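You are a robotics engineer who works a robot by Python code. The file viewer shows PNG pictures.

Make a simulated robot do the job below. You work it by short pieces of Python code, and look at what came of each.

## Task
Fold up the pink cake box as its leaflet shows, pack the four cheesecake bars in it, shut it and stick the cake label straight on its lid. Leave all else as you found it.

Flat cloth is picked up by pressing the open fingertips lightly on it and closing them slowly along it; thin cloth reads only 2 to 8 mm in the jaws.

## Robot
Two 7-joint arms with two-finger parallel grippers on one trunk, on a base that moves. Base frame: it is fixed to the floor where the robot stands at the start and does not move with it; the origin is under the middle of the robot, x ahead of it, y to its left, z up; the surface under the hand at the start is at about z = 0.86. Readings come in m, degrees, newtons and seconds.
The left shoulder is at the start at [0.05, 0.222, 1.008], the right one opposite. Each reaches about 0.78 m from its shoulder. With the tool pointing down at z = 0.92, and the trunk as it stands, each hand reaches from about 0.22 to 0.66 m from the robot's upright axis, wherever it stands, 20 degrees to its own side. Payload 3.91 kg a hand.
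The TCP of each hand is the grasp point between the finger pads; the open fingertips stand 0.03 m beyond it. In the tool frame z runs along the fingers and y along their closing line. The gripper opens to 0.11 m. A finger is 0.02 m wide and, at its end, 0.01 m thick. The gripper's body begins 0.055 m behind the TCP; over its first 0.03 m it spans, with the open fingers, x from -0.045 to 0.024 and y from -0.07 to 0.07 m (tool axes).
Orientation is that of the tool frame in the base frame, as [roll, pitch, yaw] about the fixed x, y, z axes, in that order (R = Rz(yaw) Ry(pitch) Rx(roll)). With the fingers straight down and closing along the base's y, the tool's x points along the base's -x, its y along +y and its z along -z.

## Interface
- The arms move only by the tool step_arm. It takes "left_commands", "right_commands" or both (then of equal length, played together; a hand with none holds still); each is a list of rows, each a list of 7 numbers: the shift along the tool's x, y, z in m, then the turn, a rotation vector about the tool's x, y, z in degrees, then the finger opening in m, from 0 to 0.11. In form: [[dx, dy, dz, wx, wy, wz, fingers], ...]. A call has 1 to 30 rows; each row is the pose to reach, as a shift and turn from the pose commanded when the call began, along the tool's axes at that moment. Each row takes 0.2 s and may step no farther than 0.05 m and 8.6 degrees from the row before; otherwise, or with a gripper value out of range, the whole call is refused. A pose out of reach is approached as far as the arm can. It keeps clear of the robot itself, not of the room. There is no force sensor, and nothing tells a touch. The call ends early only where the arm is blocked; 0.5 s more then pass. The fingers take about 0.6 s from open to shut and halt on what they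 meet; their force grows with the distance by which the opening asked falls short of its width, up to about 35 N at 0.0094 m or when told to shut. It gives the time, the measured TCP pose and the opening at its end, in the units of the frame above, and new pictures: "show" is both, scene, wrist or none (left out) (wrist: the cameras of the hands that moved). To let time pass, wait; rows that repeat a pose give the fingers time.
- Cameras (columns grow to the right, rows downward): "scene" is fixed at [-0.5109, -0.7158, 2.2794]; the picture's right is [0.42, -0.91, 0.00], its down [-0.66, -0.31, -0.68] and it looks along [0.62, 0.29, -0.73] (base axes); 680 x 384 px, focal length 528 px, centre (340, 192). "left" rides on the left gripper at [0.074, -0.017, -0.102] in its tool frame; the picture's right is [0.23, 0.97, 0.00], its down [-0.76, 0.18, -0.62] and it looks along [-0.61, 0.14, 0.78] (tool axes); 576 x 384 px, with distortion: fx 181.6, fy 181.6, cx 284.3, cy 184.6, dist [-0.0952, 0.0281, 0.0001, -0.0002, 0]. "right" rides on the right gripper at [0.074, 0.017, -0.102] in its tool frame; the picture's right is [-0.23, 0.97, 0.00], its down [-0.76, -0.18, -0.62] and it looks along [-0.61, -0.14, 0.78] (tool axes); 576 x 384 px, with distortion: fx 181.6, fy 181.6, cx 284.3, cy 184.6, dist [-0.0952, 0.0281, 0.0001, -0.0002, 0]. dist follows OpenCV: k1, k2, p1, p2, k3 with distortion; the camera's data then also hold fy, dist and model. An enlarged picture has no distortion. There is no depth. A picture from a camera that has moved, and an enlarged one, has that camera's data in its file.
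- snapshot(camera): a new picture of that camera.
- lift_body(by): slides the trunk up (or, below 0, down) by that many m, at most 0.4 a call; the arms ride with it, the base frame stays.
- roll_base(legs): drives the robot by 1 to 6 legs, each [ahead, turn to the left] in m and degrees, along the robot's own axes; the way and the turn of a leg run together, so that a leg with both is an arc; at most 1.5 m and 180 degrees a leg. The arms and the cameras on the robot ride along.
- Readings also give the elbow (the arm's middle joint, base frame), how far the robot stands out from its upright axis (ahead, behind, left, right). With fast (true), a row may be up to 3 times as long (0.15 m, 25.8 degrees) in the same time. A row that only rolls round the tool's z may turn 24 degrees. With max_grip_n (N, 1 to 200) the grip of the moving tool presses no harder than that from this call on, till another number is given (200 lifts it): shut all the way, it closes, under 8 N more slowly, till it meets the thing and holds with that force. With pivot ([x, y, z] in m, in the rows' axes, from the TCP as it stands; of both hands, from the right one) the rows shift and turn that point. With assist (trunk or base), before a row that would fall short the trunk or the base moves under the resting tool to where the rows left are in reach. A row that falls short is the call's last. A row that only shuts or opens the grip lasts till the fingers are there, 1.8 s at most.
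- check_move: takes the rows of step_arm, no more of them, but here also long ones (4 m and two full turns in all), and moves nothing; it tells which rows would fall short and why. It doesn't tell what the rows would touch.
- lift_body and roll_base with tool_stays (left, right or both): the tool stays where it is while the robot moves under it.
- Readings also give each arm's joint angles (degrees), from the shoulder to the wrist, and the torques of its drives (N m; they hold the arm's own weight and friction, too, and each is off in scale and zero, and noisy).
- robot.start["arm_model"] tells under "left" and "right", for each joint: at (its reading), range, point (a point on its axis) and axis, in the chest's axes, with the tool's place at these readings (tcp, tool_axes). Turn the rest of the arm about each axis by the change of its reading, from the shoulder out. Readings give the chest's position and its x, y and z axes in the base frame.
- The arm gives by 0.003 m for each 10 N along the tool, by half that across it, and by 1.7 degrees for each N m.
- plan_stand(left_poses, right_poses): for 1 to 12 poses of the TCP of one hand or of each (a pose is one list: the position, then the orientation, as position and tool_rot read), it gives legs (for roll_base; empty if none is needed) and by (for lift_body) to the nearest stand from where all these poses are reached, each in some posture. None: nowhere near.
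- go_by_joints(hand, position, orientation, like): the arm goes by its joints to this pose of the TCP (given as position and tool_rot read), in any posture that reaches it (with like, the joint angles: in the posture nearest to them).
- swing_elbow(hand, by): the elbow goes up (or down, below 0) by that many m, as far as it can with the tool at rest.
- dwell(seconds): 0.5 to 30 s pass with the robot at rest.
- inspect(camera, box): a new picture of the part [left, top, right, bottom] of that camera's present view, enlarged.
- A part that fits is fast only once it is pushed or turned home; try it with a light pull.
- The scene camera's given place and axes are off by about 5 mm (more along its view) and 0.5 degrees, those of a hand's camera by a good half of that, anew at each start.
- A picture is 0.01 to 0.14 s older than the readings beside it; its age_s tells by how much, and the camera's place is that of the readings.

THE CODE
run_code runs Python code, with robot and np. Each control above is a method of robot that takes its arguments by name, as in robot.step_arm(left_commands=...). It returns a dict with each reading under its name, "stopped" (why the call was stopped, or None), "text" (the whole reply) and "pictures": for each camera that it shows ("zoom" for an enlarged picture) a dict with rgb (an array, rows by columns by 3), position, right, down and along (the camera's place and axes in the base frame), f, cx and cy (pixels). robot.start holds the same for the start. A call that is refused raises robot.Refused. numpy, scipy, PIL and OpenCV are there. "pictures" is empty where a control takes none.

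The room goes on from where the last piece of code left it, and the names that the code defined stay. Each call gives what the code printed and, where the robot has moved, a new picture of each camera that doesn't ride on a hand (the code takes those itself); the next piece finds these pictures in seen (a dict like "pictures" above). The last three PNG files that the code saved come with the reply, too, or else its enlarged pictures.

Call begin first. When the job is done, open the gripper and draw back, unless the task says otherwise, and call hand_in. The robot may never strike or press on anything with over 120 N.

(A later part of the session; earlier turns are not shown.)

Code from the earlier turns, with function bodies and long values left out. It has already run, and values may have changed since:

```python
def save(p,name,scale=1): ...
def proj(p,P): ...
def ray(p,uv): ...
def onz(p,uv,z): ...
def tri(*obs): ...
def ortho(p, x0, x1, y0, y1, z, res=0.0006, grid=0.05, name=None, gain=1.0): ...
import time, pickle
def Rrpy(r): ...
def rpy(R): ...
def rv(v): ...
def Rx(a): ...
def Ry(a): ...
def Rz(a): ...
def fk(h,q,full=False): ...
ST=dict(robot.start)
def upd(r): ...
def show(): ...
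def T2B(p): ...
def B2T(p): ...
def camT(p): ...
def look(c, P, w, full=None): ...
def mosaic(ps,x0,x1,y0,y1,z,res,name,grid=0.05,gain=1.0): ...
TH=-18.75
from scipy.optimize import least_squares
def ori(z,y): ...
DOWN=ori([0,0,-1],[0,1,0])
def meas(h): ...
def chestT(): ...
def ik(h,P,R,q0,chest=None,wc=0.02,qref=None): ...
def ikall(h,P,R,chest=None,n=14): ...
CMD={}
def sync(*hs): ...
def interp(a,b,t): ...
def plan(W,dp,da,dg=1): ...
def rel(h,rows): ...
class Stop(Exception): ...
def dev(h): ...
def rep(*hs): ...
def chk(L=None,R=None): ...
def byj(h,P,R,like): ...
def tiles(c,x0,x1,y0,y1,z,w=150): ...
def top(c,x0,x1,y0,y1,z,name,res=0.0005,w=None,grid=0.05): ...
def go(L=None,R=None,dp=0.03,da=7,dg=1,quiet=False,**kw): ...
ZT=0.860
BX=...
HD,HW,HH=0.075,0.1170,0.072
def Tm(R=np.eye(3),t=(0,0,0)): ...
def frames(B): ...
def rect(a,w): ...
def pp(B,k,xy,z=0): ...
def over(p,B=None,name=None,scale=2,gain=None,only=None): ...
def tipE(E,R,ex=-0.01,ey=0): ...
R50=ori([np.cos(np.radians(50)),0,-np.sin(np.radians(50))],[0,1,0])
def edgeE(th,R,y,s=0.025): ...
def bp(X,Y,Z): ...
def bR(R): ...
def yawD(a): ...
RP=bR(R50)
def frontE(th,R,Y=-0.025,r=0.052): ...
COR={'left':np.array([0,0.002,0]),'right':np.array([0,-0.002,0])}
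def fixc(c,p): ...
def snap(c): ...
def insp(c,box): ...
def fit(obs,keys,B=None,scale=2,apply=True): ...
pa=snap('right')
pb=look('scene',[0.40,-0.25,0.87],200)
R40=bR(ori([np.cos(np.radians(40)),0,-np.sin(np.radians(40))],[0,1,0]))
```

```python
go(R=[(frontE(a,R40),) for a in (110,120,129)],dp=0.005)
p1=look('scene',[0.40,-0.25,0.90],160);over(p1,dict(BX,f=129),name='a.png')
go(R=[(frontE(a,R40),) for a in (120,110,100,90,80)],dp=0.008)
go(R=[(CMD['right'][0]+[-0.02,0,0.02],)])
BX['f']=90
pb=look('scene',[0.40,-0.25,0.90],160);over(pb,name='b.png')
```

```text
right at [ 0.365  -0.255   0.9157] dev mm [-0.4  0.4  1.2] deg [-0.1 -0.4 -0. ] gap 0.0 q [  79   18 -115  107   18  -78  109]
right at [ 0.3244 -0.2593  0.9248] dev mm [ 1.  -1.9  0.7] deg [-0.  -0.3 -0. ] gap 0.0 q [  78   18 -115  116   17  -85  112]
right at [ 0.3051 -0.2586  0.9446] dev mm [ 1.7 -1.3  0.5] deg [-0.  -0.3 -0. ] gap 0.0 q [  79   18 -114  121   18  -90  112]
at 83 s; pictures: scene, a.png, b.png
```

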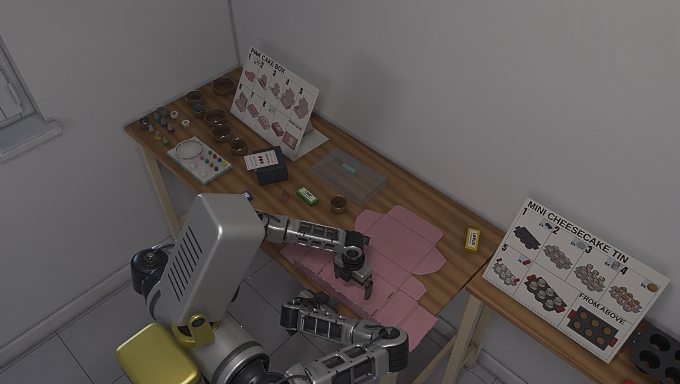

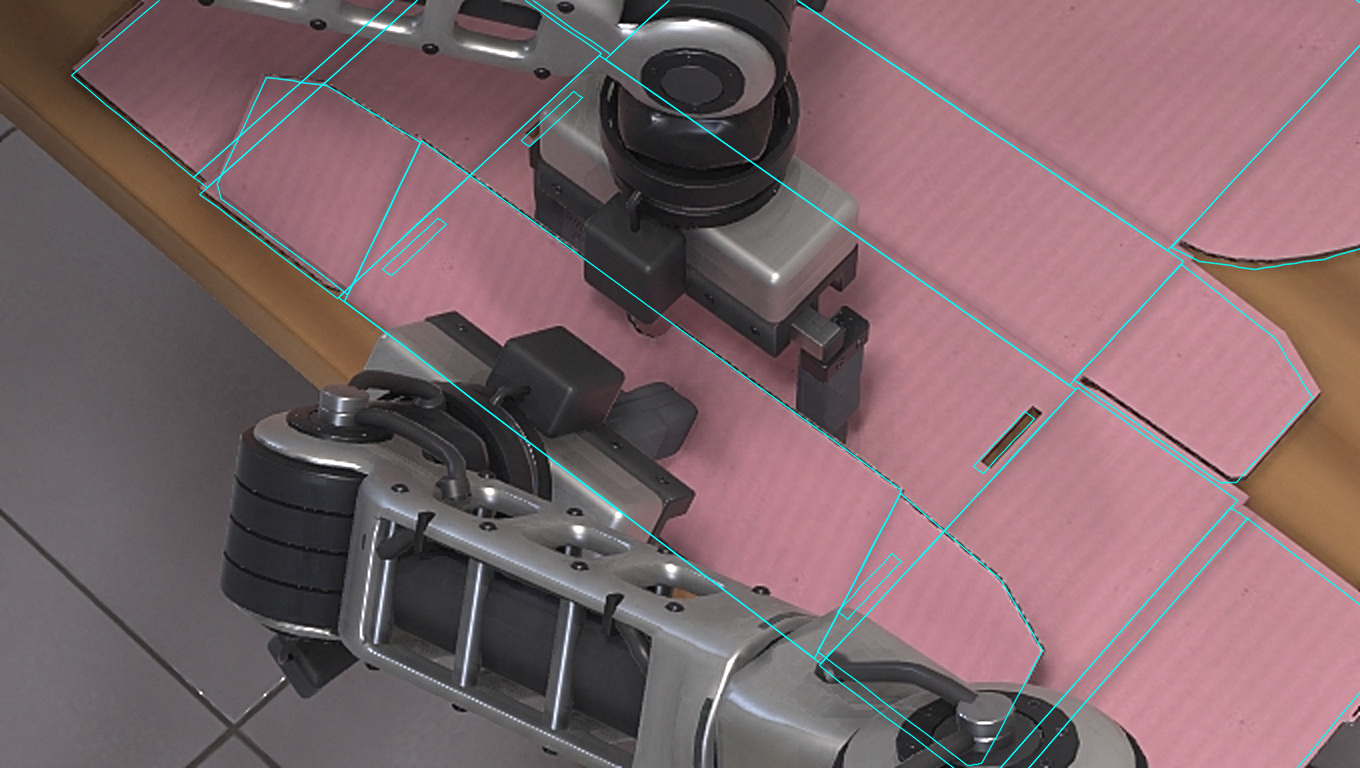

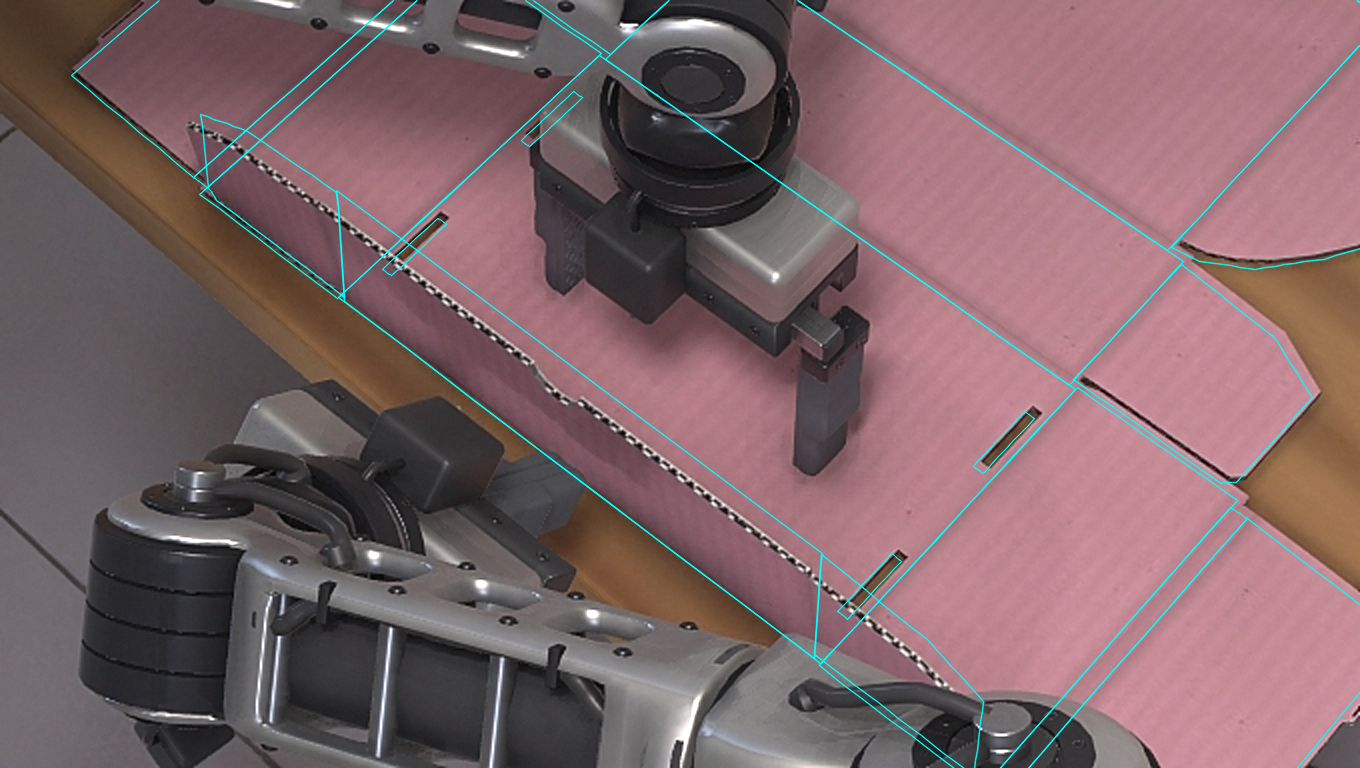

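```python
fit([(pb,'fl',(0.071,0.055),(190,125)),(pb,'f',(0.072,0.011),(580,400)),(pb,'f',(0.072,-0.011),(530,360))],['f'])
go(L=[(bp(-0.01,0,0.04),),(bp(0.008,0,0.04),),(bp(0.008,0,0.027),)],dp=0.008)
go(R=[(frontE(a,R40),) for a in (80,95,110,120,130,137)],dp=0.006)
go(R=[(frontE(a,R40),) for a in (125,110,100,90,80)],dp=0.008)
go(R=[(CMD['right'][0]+[-0.02,0,0.02],)])
BX['f']=90
pb=look('scene',[0.40,-0.25,0.90],160);over(pb,name='b.png')
```

```text
{'f': 83.6273} resid [-1. -1. -0. -1.  3.  4.]
left at [ 0.4425 -0.2267  0.8924] dev mm [-2.5 -0.1  5.4] deg [-0.   0.1 -0.2] gap 0.1098 q [  76   -1  -93   44   82  -78 -131]
right at [ 0.3698 -0.2566  0.914 ] dev mm [-1.  -1.5  4.3] deg [-0.1 -0.3 -0.1] gap 0.0 q [  79   18 -114  106   19  -77  109]
right at [ 0.3244 -0.2582  0.9244] dev mm [ 1.  -0.8  0.3] deg [-0.1 -0.3 -0.1] gap 0.0 q [  78   18 -115  116   17  -86  112]
right at [ 0.3037 -0.2587  0.9446] dev mm [ 0.3 -1.3  0.5] deg [-0.  -0.3 -0. ] gap 0.0 q [  80   18 -114  122   19  -90  113]
at 92 s; pictures: scene, b.png
```

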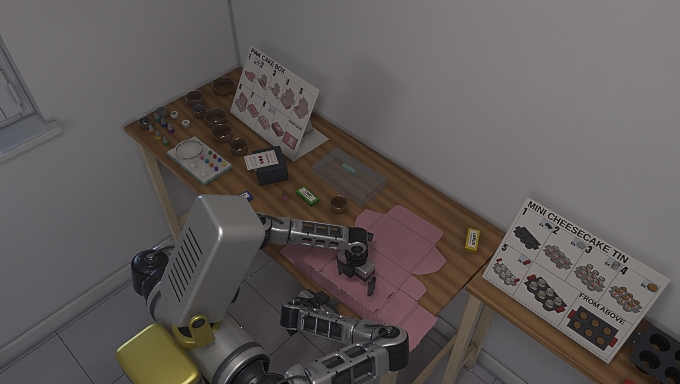

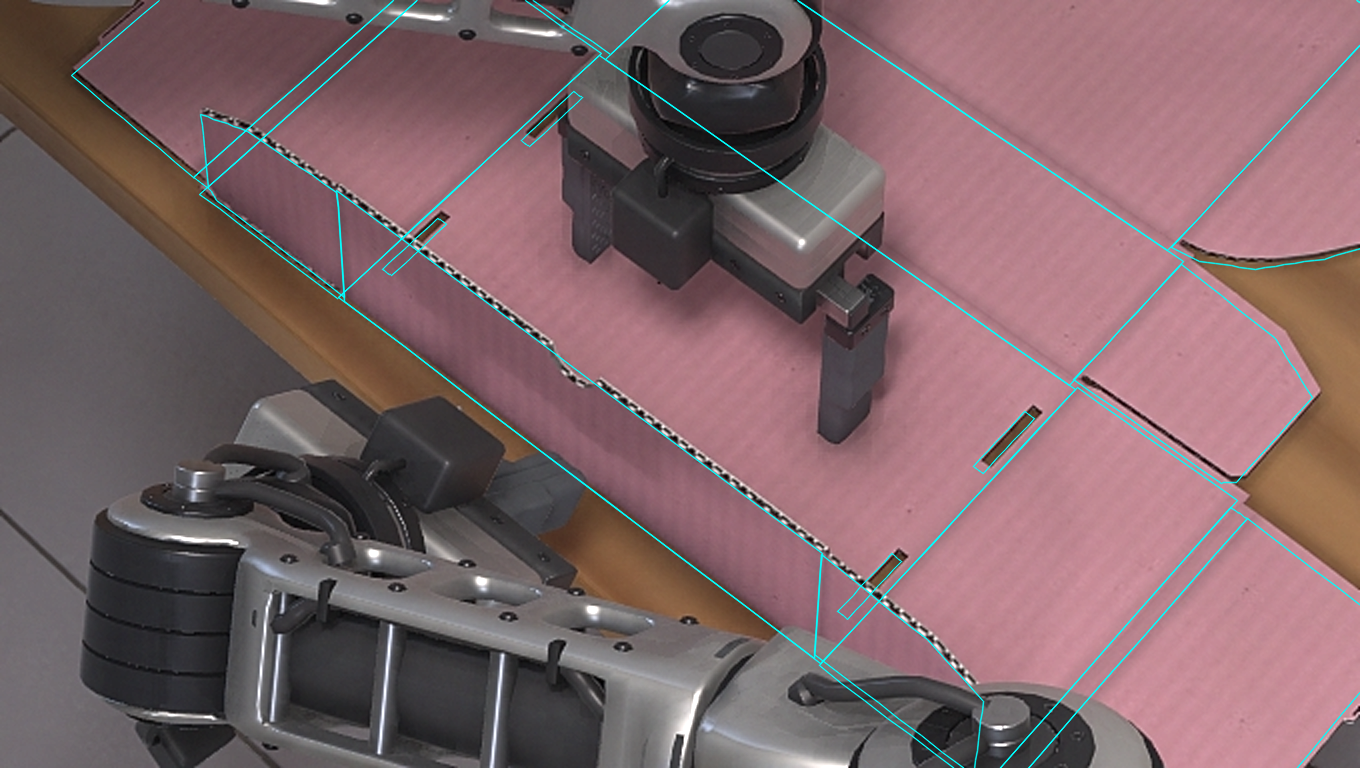

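```python
go(L=[(bp(0.008,0,0.14),),(bp(-0.02,0.05,0.25),)],R=[([0.27,-0.35,1.0],),([0.30,-0.5,1.05],DOWN,0.11)])
save(snap('left'),'a.png',2)
def Rarc(th): return Ry(-th)   # turns box +X up toward +Z
def wingpose(th,phi=0,r=0.145,Y=-0.125,c=(0.40,-0.25),flip=1):
    rad=Rarc(th)@[1,0,0];n=Rarc(th)@[0,0,1]
    z=np.array([0,1,0])*np.cos(np.radians(phi))+rad*np.sin(np.radians(phi))
    return np.array([c[0]+HD,c[1]+Y,0.8615])+r*rad, ori(z,flip*n)
print(wingpose(0)[1])
def pathik(h,poses,chest,starts=None):
    best=None
    for q,m,el in (starts or ikall(h,*poses[0],chest,n=10)):
        mm=m;qs=[q]
        for P,R in poses[1:]:
            q,e,m,el=ik(h,P,R,q,chest)
            mm=min(mm,m if e<0.002 else -e*1000);qs.append(q)
        if best is None or mm>best[0]:best=(mm,qs)
    return best or (-99,[])
t=time.time()
for st in [(0.05,-0.3,0,1.1),(0.08,-0.4,20,1.1),(0.08,-0.5,35,1.1),(0.08,-0.4,20,1.2)]:
    ch=(np.array([st[0],st[1],st[3]]),Rz(st[2]))
    for phi in(0,15):
        b=pathik('right',[wingpose(a,phi) for a in(25,45,65,85,105,125,140)],ch)
        print(st,phi,round(b[0]),[q.round(0) for q in b[1][::6]])
print(time.time()-t)
```

```text
left at [ 0.4139 -0.178   1.1089] dev mm [-0.8 -0.  -1.1] deg [ 0.1  0.1 -0.2] gap 0.1098 q [  97   15  -84   71   94  -99 -121]
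right at [ 0.3004 -0.4995  1.0502] dev mm [0.4 0.5 0.2] deg [-0.3 -0.   0.3] gap 0.1099 q [ 109   61 -108  112   98  -86   49]
[[-1.  0.  0.]
 [ 0.  0.  1.]
 [ 0.  1.  0.]]
(0.05, -0.3, 0, 1.1) 0 19 [array([ 45.,  13., -16.,  55., 110., -85., -18.]), array([  -1.,   25.,   -5.,  125.,  109.,  -72., -109.])]
(0.05, -0.3, 0, 1.1) 15 30 [array([ 33.,  10.,  -8.,  70., 106., -72., -14.]), array([   4.,   19.,   -6.,  114.,  119.,  -84., -117.])]
(0.08, -0.4, 20, 1.1) 0 0 [array([ 67.,  59., -92.,  90.,  14.,  41., 121.]), array([  0.,  71., -39., 144., -10.,   9.,   8.])]
(0.08, -0.4, 20, 1.1) 15 10 [array([ 10.,  15.,   4.,  99., 100., -58.,  -4.]), array([ -18.,   16.,    1.,  134.,  108.,  -69., -118.])]
(0.08, -0.5, 35, 1.1) 0 -26 [array([ 11.,  21.,   7.,  99.,  98., -61.,   1.]), array([-11.,  51., -28., 144.,  29., -13., -42.])]
(0.08, -0.5, 35, 1.1) 15 7 [array([  3.,  16.,   7., 106.,  94., -45.,  -1.]), array([ -21.,   17.,   -5.,  137.,   98.,  -49., -118.])]
(0.08, -0.4, 20, 1.2) 0 16 [array([ 17.,  17.,  -0.,  75., 106., -74., -23.]), array([ -29.,   15.,   -2.,  128.,   99.,  -60., -132.])]
(0.08, -0.4, 20, 1.2) 15 27 [array([  8.,  10.,   6.,  82., 105., -64., -25.]), array([ -22.,   11.,    0.,  116.,  109.,  -77., -139.])]
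19.976958513259888
at 95 s; pictures: scene, a.png
```

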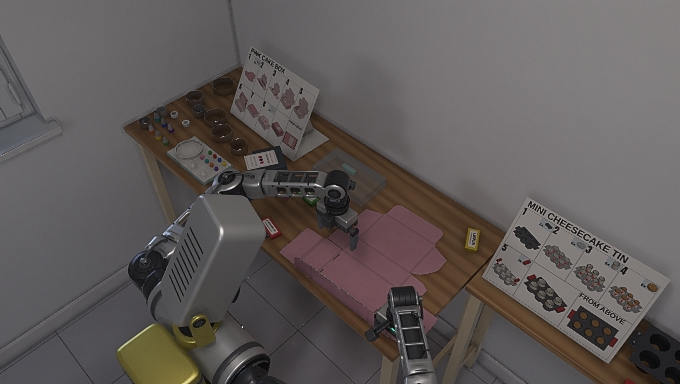

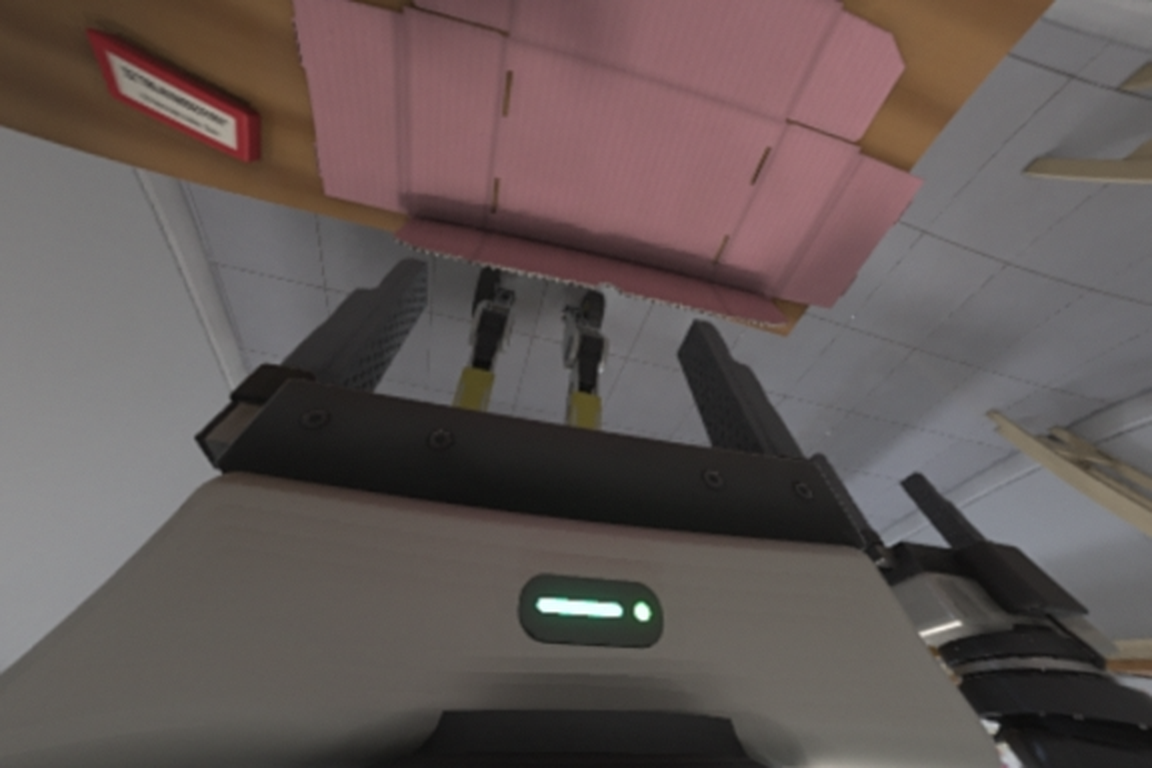

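```python
c0=(0.42,-0.225)
def gripF(tilt,h,Y=0.04,c=c0):
    Rr=Ry(-tilt);return np.array([c[0]-HD,c[1]+Y,0.8615+h])+Rr@[0,0,0.05],Rr@yawD(90)
Lp=[gripF(0,0.05),gripF(0,0),gripF(15,0.03),gripF(25,0.06),gripF(0,0.08),(np.array([c0[0],c0[1]+0.03,0.89]),yawD(45)),(np.array([c0[0],c0[1]+0.21,0.89]),yawD(90))]
for st in [(0.0,-0.26,20,1.15),(0.0,-0.3,25,1.15),(0.02,-0.3,15,1.15),(0.0,-0.3,25,1.2),(-0.02,-0.3,30,1.12)]:
    ch=(np.array([st[0],st[1],st[3]]),Rz(st[2]))
    a=pathik('left',Lp,ch,starts=[ik('left',*Lp[0],[90,20,-90,90,90,-85,-35],ch)[:4:1][0:1]+(50,0)])
    print(st,'L',round(a[0]),[q.round(0) for q in a[1][1::2]])
    for fl in(1,-1):
        b=pathik('right',[wingpose(a,10,c=c0,flip=fl) for a in(30,60,90,115,140)],ch)
        print('    R',fl,round(b[0]),[q.round(0) for q in b[1][::4]])
```

```text
(0.0, -0.26, 20, 1.15) L 20 [array([ 89.,   7., -98., 100.,  88., -82., -16.]), array([ 101.,   10., -101.,  124.,   69.,  -79.,    8.]), array([ 83.,  -1., -95.,  77.,  85., -84.,  14.])]
    R 1 34 [array([ 55.,  56., -81.,  59.,  14.,  65., 118.]), array([  9.,  80., -47., 110.,   7.,  58.,  -3.])]
    R -1 33 [array([ 30.,  41., -19.,  59., -38.,  69., -38.]), array([ -14.,   28.,   17.,  110.,  -54.,   82., -130.])]
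(0.0, -0.3, 25, 1.15) L 20 [array([ 89.,   8., -98.,  99.,  88., -82., -24.]), array([ 98.,  14., -99., 124.,  67., -78.,  -2.]), array([ 83.,  -2., -95.,  75.,  84., -84.,   8.])]
    R 1 30 [array([ 23.,  23.,  18.,  66., 106., -80., -24.]), array([ -14.,   17.,   23.,  114.,  117.,  -85., -125.])]
    R -1 30 [array([ 39.,  58., -57.,  66.,   2.,  57., -58.]), array([ -17.,   23.,   19.,  114.,  -58.,   78., -128.])]
(0.02, -0.3, 15, 1.15) L 8 [array([ 90.,  21., -99., 113.,  86., -81., -13.]), array([ 101.,   24., -102.,  136.,   67.,  -81.,   10.]), array([ 85.,  14., -97.,  93.,  84., -82.,  20.])]
    R 1 31 [array([ 30.,  17.,   6.,  62., 106., -79., -26.]), array([  -7.,   18.,    9.,  113.,  114.,  -82., -124.])]
    R -1 31 [array([ 33.,  33., -23.,  62., -44.,  64., -35.]), array([  -8.,   26.,    4.,  113.,  -60.,   75., -128.])]
(0.0, -0.3, 25, 1.2) L 20 [array([ 80.,   8., -98.,  97.,  79., -81., -25.]), array([  87.,   14., -101.,  122.,   56.,  -80.,   -2.]), array([ 75.,  -3., -94.,  72.,  77., -83.,   6.])]
    R 1 38 [array([ 47.,  54., -77.,  56.,  17.,  64., 111.]), array([  5.,  74., -49., 106.,   8.,  55., -12.])]
    R -1 34 [array([ 37.,  51., -56.,  56.,   0.,  63., -61.]), array([ -17.,   21.,   17.,  106.,  -60.,   81., -137.])]
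(-0.02, -0.3, 30, 1.12) L 11 [array([ 93.,   0., -96.,  89.,  93., -84., -31.]), array([101.,   9., -96., 115.,  74., -76., -10.]), array([ 86., -12., -93.,  62.,  88., -86.,  -1.])]
    R 1 27 [array([ 22.,  27.,  24.,  69., 107., -81., -20.]), array([ -14.,   17.,   32.,  117.,  119.,  -85., -119.])]
    R -1 27 [array([ 37.,  66., -54.,  69.,   6.,  57., -57.]), array([ -18.,   24.,   28.,  117.,  -56.,   78., -123.])]
at 95 s; pictures: none, as the robot has not moved
```

```python
def baseT():
    x,y,hd=ST['robot x, y, heading'];c,C=chestT();return c[0],c[1],hd-TH
def drive(x,y,hd,back=False):
    x0,y0,h0=baseT();d=np.hypot(x-x0,y-y0);a=np.degrees(np.arctan2(y-y0,x-x0))
    w=lambda t:(t+180)%360-180
    if back: a=w(a+180);d=-d
    legs=[[0,float(w(a-h0))],[float(d),0],[0,float(w(hd-a))]] if abs(d)>0.005 else [[0,float(w(hd-h0))]]
    legs=[l for l in legs if abs(l[0])>0.001 or abs(l[1])>0.3]
    r=upd(robot.roll_base(legs=legs));sync();print(legs,r['stopped'],np.round(baseT(),3))
go(L=[([0.36,-0.12,1.08],yawD(90),0.06)])
drive(0.0,-0.26,20)
go(L=[([0.362,-0.187,1.03],bR(yawD(90)),0.06)],R=[([0.42,-0.50,1.08],)])
over(snap('left'),name='a.png');over(snap('right'),name='b.png')
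```

```text
left at [ 0.3576 -0.1204  1.0785] dev mm [-2.4 -0.4 -1.5] deg [0.3 0.  0.4] gap 0.06 q [ 96  31 -88  94  95 -95 -26]
[[0, -17.018207889562177], [0.10654369852544007, 0], [0, 37.76820788956218]] None [-0.002 -0.261 20.15 ]
left at [ 0.3635 -0.1863  1.0293] dev mm [ 1.5  0.7 -0.7] deg [0.2 0.1 0.1] gap 0.06 q [ 90   6 -90  96  90 -90 -17]
right at [ 0.42   -0.4995  1.0783] dev mm [-0.   0.5 -1.7] deg [-0.   0.1  0.1] gap 0.1099 q [ 112   90 -102  125   96  -99   35]
at 104 s; pictures: scene, a.png, b.png
```

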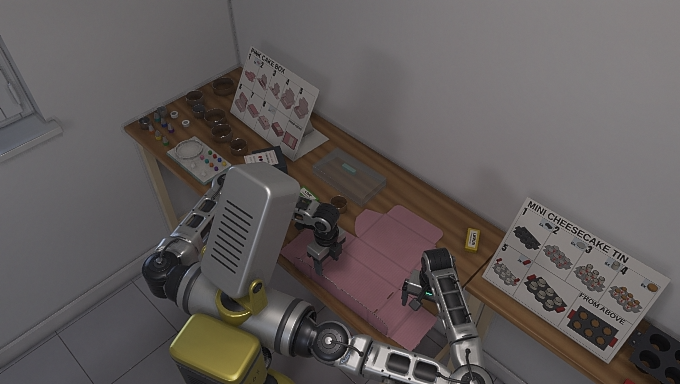

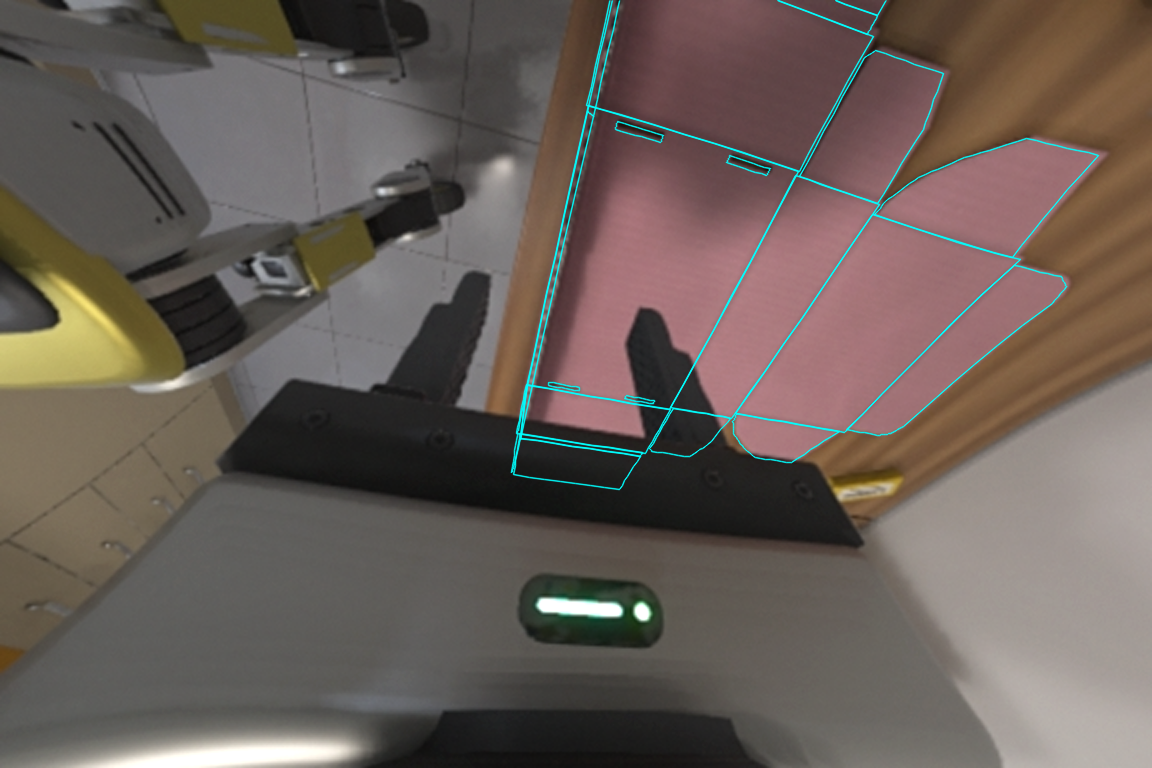

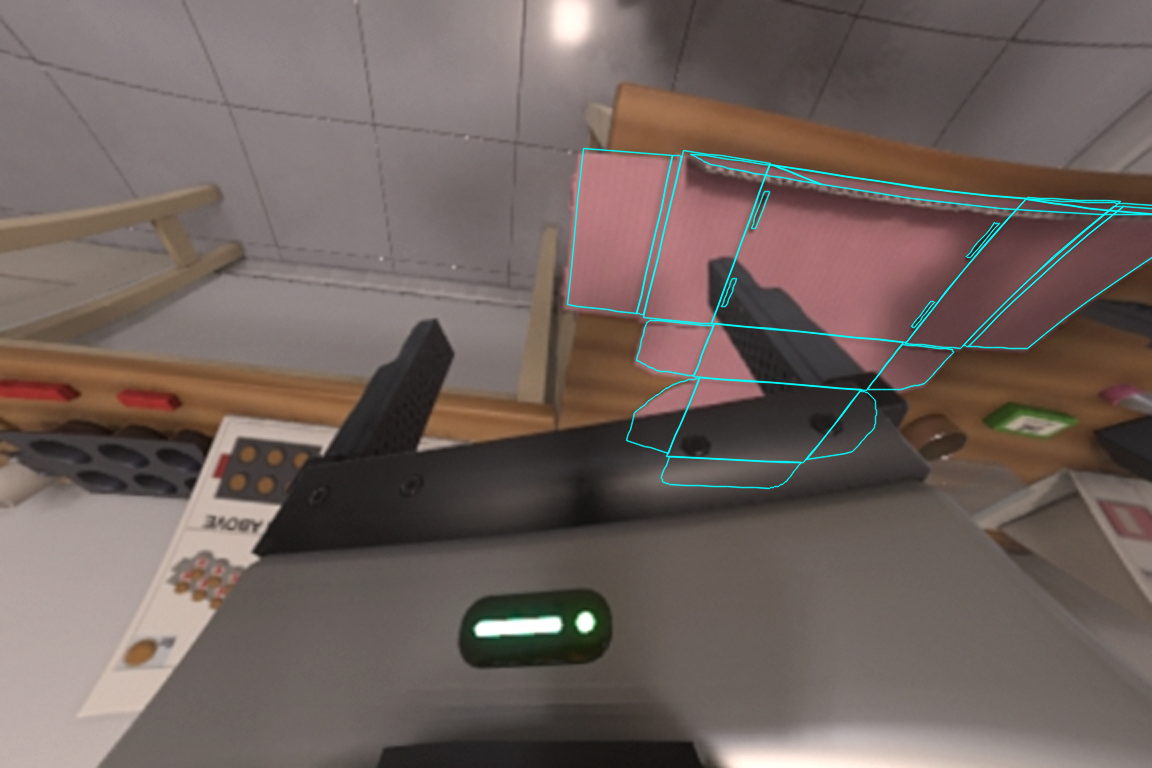

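```python
c0=(0.425,-0.225)
P,R=wingpose(30,10,c=c0,flip=-1)
byj('right',[0.52,-0.42,1.10],R,[37,51,-56,70,0,63,-61])
chk(R=[(P-0.08*R[:,2]+[0,0,0.02],R)]+[wingpose(a,10,c=c0,flip=-1) for a in(30,60,90,115,140)])
go(L=[(bp(-HD+0.002,0.04,0.10),),(bp(-HD+0.002,0.04,0.052),)],dp=0.02)
go(L=[(None,None,0.0)],dg=0.015)
over(snap('left'),name='a.png');over(snap('right'),name='b.png')
```

```text
right at [ 0.5197 -0.4205  1.0991] dev mm [0. 0. 0.] deg [0. 0. 0.] gap 0.1099 q [ 64  88 -86  97  18  57 -60]
None wanted [ 33.  87. -56.  95.  16.  58. -60.]
every row is in reach
left at [ 0.363  -0.1889  0.9105] dev mm [ 0.8  1.5 -1.5] deg [0.2 0.  0. ] gap 0.06 q [  83    4 -102   92   83  -78  -18]
left at [ 0.3631 -0.1889  0.9103] dev mm [ 0.9  1.6 -1.7] deg [0.2 0.  0. ] gap 0.0026 q [  83    4 -102   92   83  -78  -17]
at 111 s; pictures: scene, a.png, b.png
```

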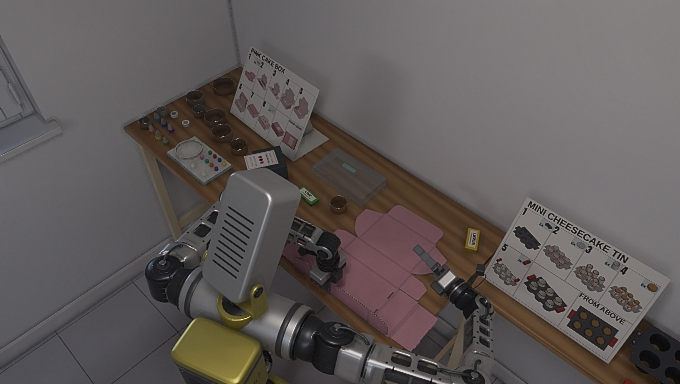

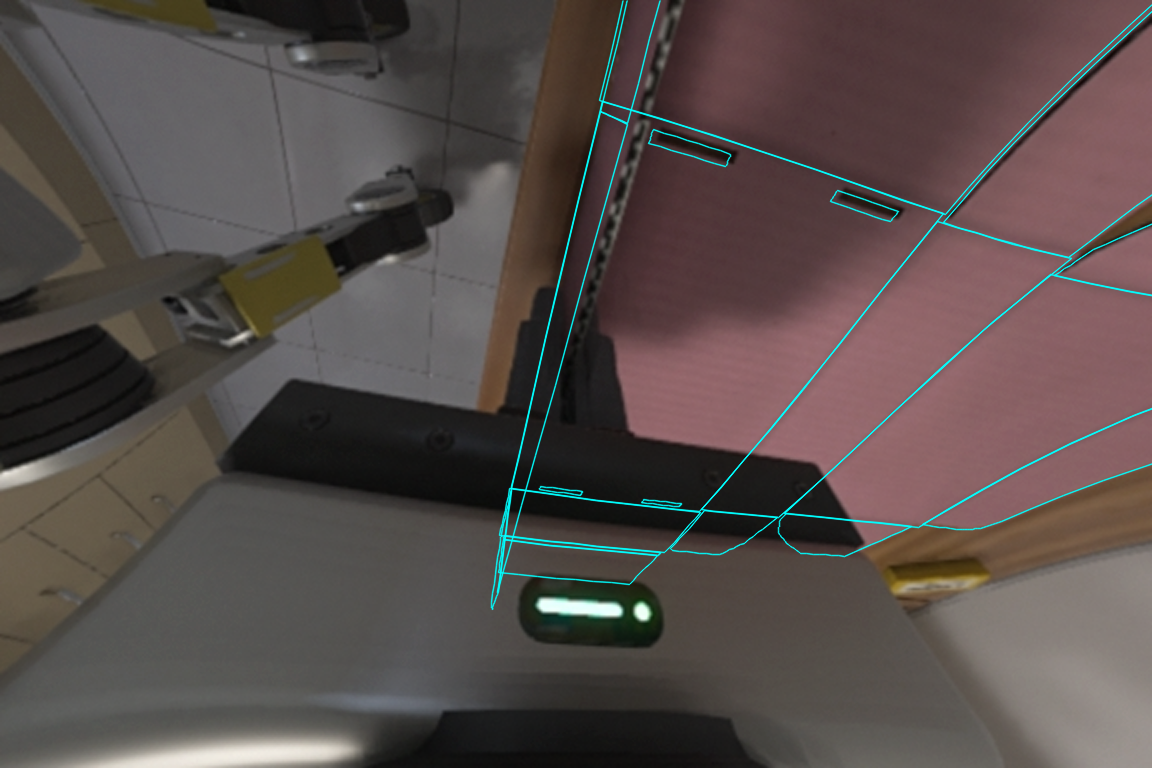

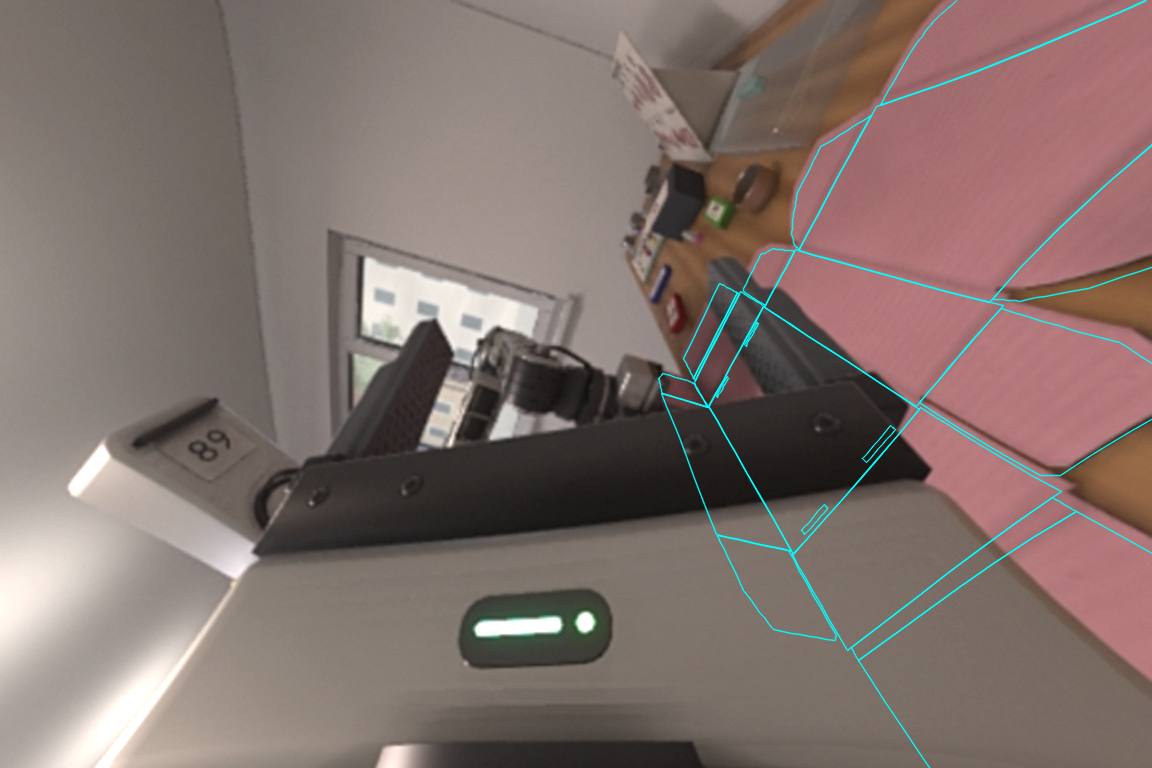

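```python
go(L=[gripF(0,0.006,c=c0),gripF(0,0.004,c=c0),gripF(15,0.004,c=c0),gripF(28,0.004,c=c0)],dp=0.005,da=2.5)
def sethinge(xh,y,zh,pitch):
    t=np.radians(pitch);BX.update(x=xh+HD*np.cos(t),y=y,z=zh+HD*np.sin(t),pitch=-pitch)
BX['yaw']=0;sethinge(0.35,-0.225,0.864,15);BX['f']=77
pa=snap('left');over(pa,name='a.png');pb=look('scene',[0.55,-0.25,0.90],200);over(pb,name='b.png');pc=snap('right');over(pc,name='c.png')
```

```text
left at [ 0.3277 -0.1856  0.9083] dev mm [ 1.1 -0.6 -1.3] deg [-0.1  0.3  0.1] gap 0.0028 q [  84    8 -111  118   45  -78   11]
at 115 s; pictures: scene, a.png, b.png, c.png
```

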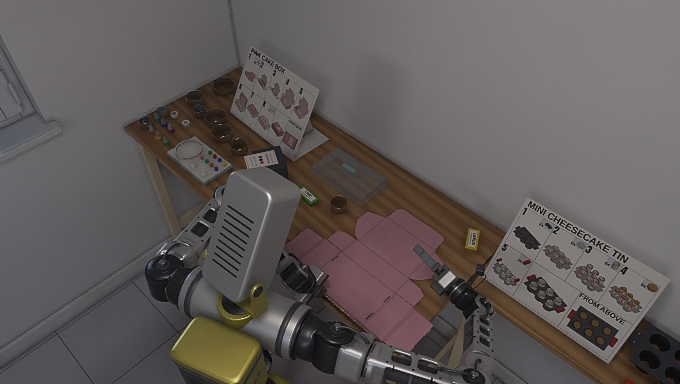

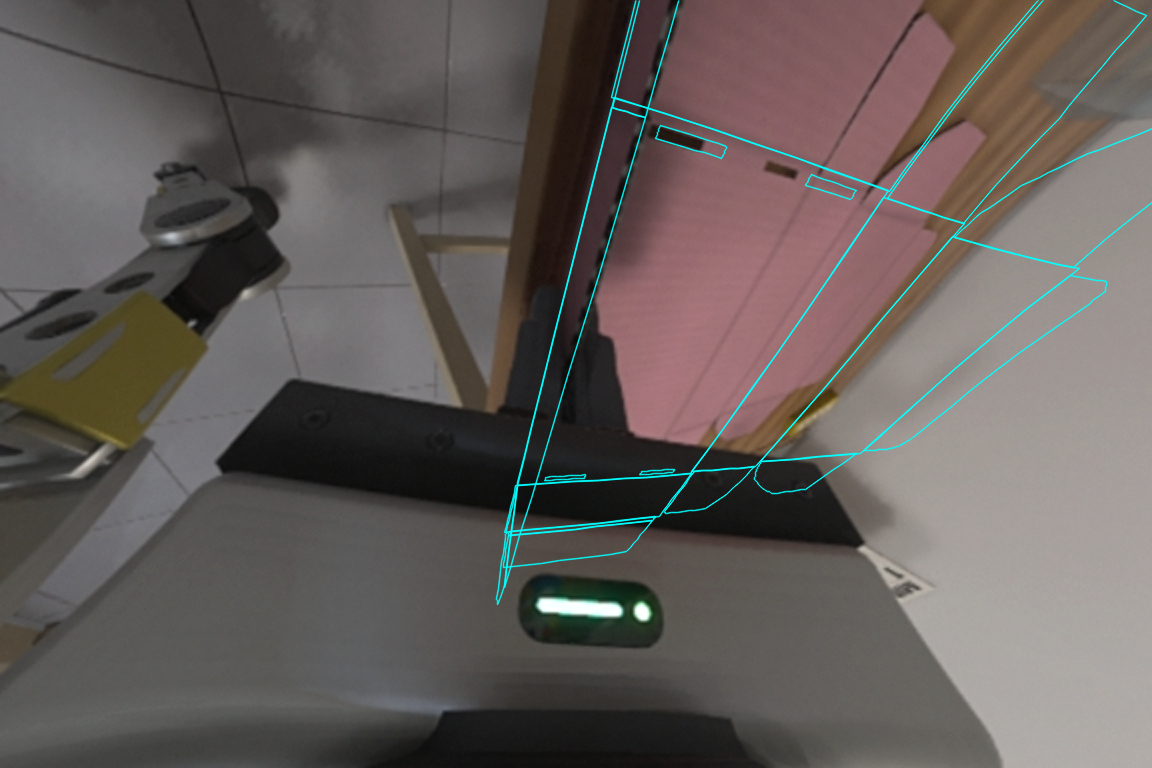

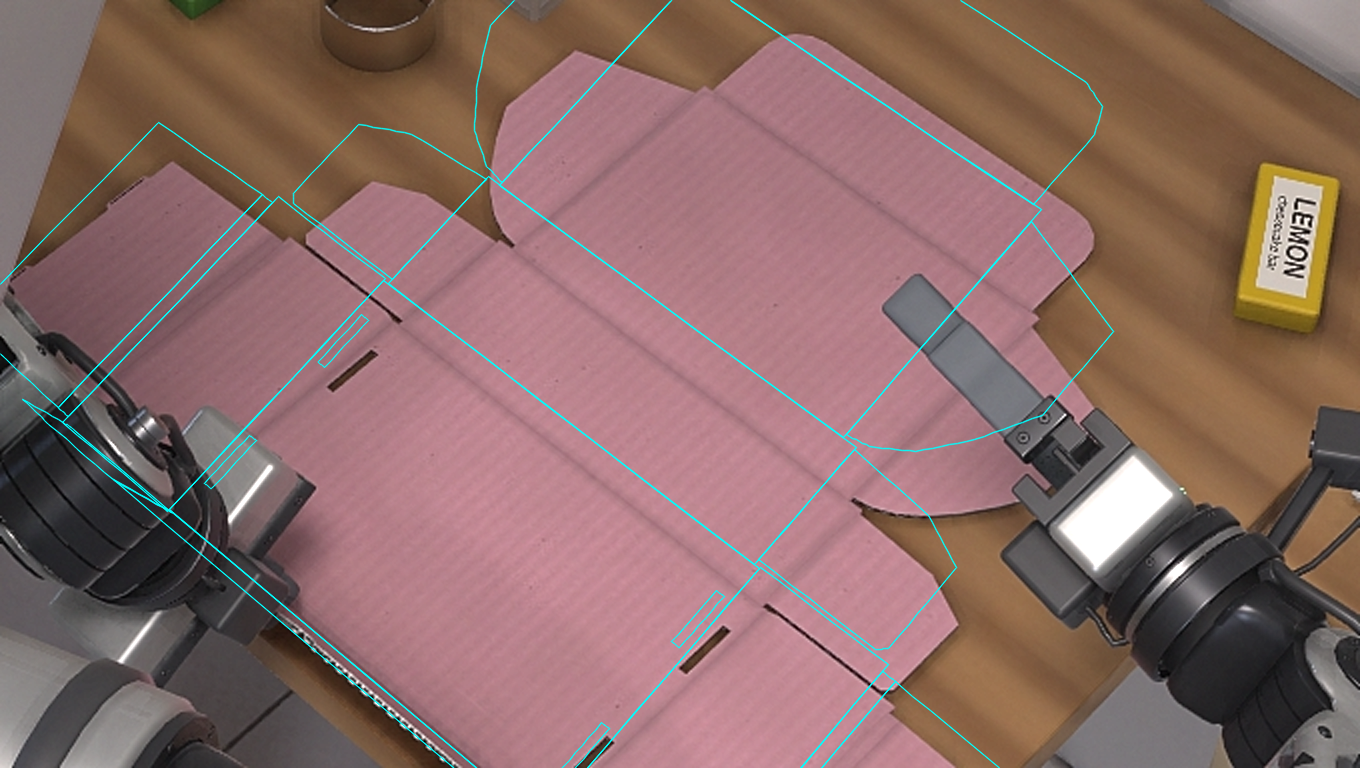

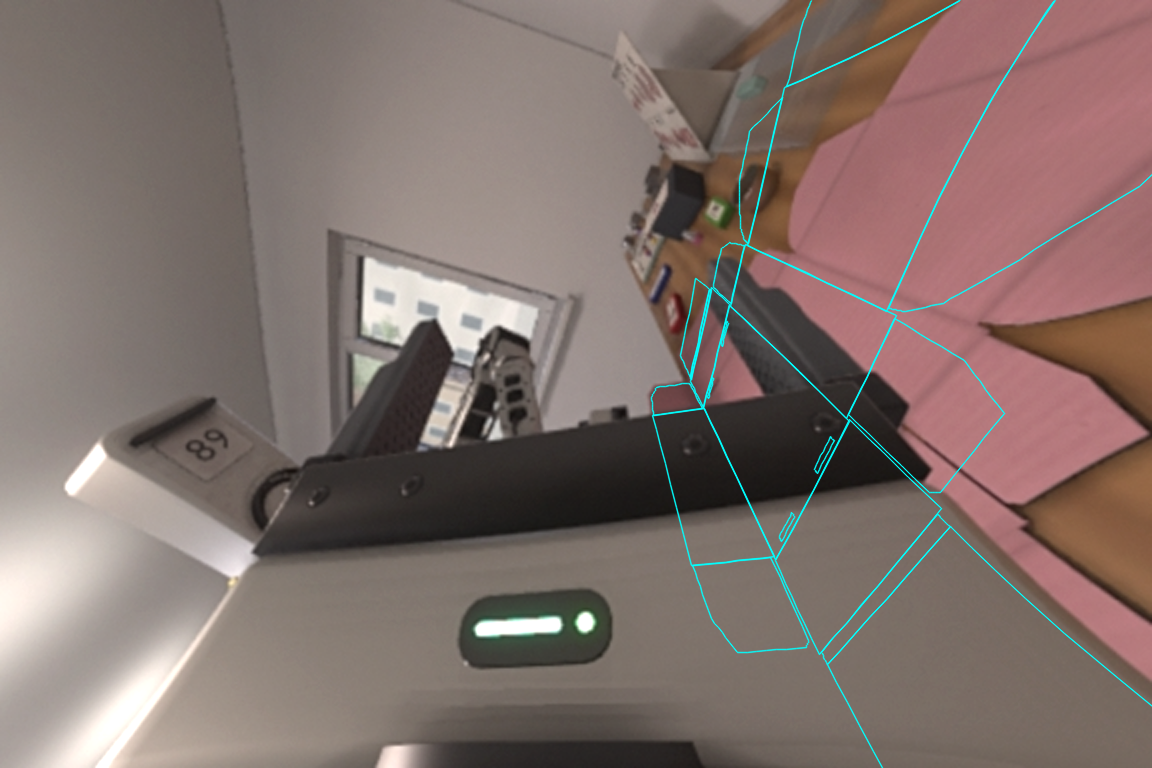

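```python
def gripF2(tilt,h,roll,Y=0.04,c=c0):
    Rr=Rx(roll)@Ry(-tilt);return np.array([c[0]-HD,c[1],0.8615+h])+Rr@[0,Y,0.05],Rr@yawD(90)
path=[gripF2(20,0.03,0),gripF2(15,0.095,-13)]
chk(L=path)
go(R=[([0.54,-0.48,1.08],)],quiet=True)
go(L=path,dp=0.008,da=2.5)
BX.update(x=0.424,y=-0.225,z=0.945,pitch=8,roll=-13,f=83)
pa=snap('left');over(pa,name='a.png');pb=look('scene',[0.55,-0.25,0.90],200);over(pb,name='b.png');pc=snap('right');over(pc,name='c.png')
```

```text
every row is in reach
left at [ 0.3369 -0.1744  0.9936] dev mm [-0.1  0.8 -1. ] deg [ 0.  -0.1  0.3] gap 0.0028 q [ 89  20 -95 118  74 -70  -7]
at 119 s; pictures: scene, a.png, b.png, c.png
```

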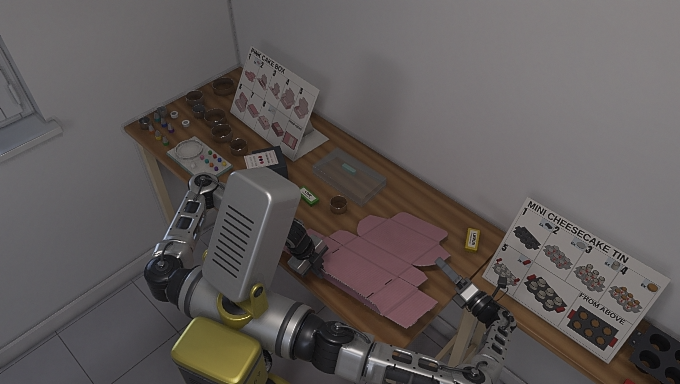

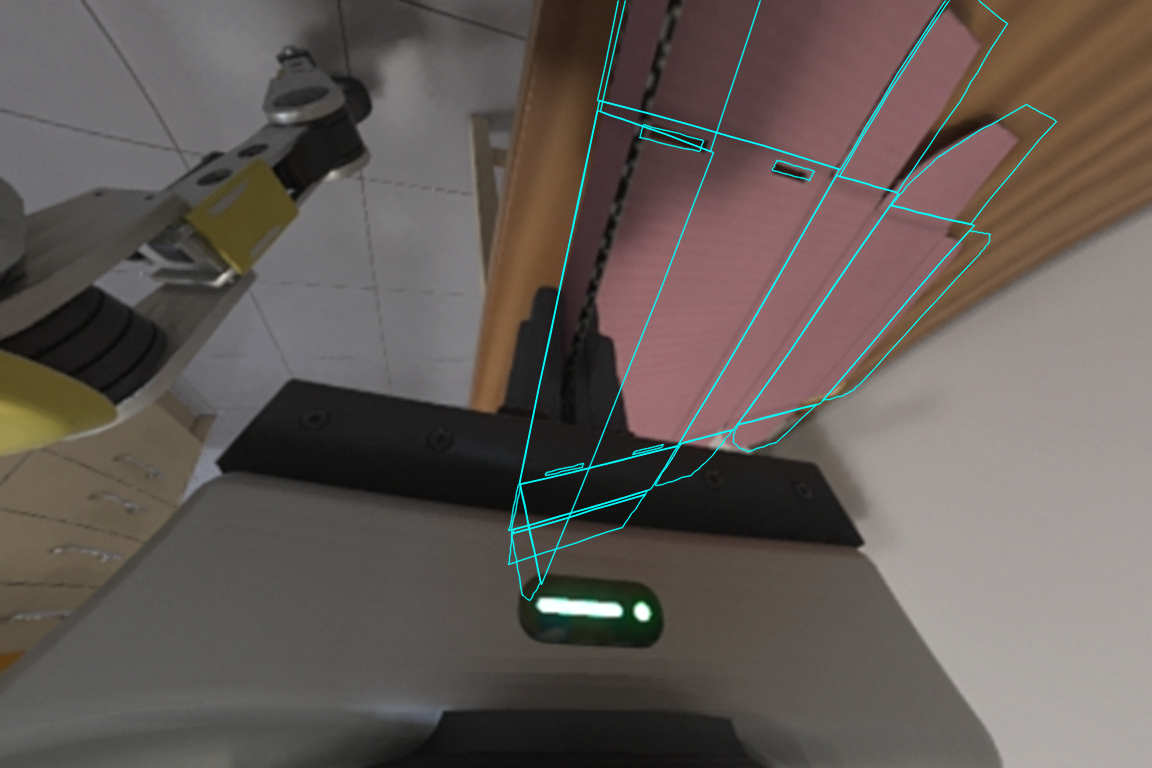

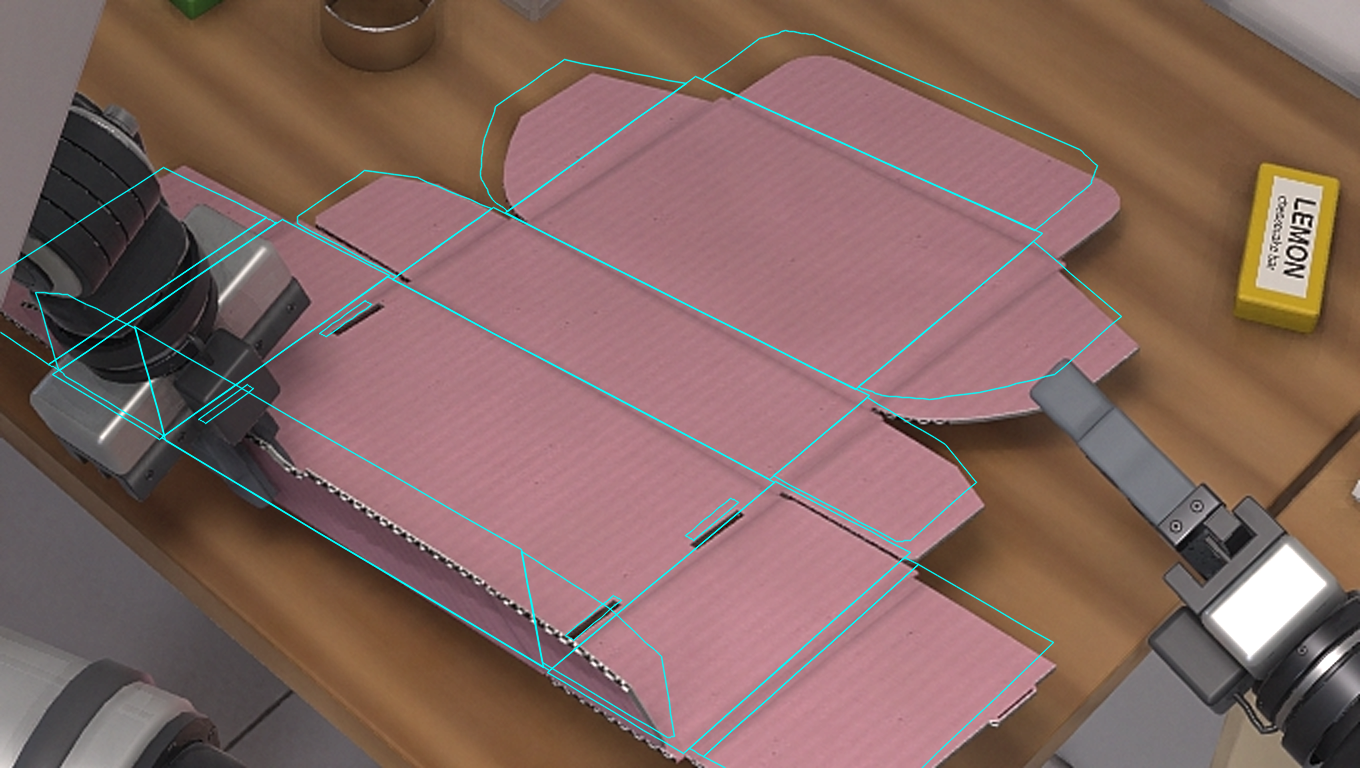

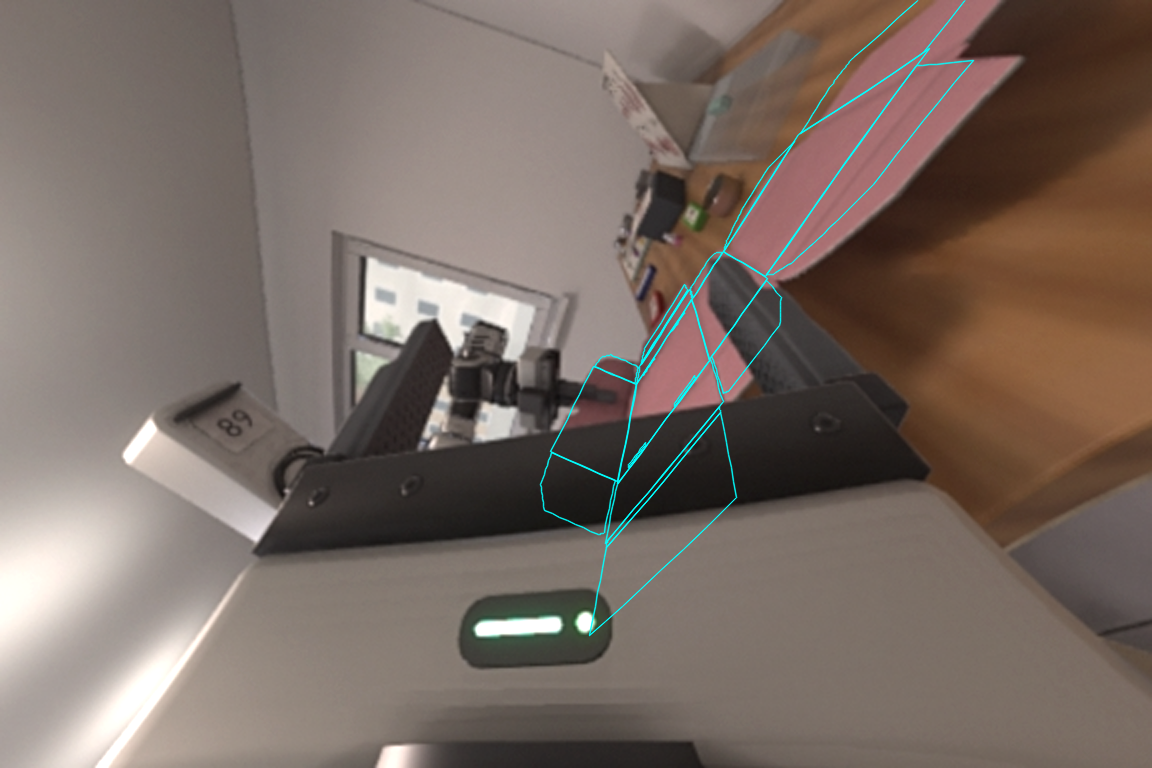

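```python
fit([(pb,'wr',(0.0635,0.117),(1138,349)),(pb,'wl',(0.0635,-0.117),(594,73)),(pb,'wl',(0.0635,-0.064),(520,117)),(pb,'ir',(0.0705,0.069),(1056,667)),(pb,'br',(0.071,0.055),(984,507)),(pb,'bl',(0.071,-0.055),(378,176)),(pb,'base',(0.055,-0.111),(741,514)),(pb,'base',(0.055,0.111),(381,306)),(pb,'base',(-0.024,-0.111),(619,603)),(pb,'fr',(0.071,-0.055),(656,725)),(pb,'lid',(0.1465,-0.1065),(1066,265)),
(pc,'wr',(0.0635,0.117),(1023,57)),(pc,'lid',(0.1465,-0.1065),(970,46)),(pa,'base',(0.055,0.111),(808,177)),(pa,'wl',(0.0635,-0.117),(1018,140))],['x','y','z','yaw','pitch','roll','b','lid','f'])
F=frames(BX);print(F['wr'],pp(BX,'wr',(0.0635,0.064)),pp(BX,'wr',(0.0635,0.117)),pp(BX,'wr',(0.0,0.08)))
```

```text
{'x': 0.4271, 'y': -0.2299, 'z': 0.9355, 'yaw': -0.3871, 'pitch': 3.0776, 'roll': -12.3889, 'b': -8.9537, 'lid': 3.0613, 'f': 73.8193} resid [ -2.  -1.  -6.   0.  -1.   1.   2.  -3.   2.  -1.   8.  -0.   3.  -0.   4.  -1.   6.  18. -12. -10.  -5.  -2.   4.   5.  -0.  -0.   1.   6.   4.  -0.]
[[ 0.0049  0.9877  0.1561  0.5735]
 [-0.9768 -0.0287  0.2124 -0.3374]
 [ 0.2142 -0.1535  0.9646  0.9394]
 [ 0.      0.      0.      1.    ]] [ 0.637  -0.4012  0.9432] [ 0.6893 -0.4028  0.9351] [ 0.6525 -0.3397  0.9272]
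at 119 s; pictures: none, as the robot has not moved
```

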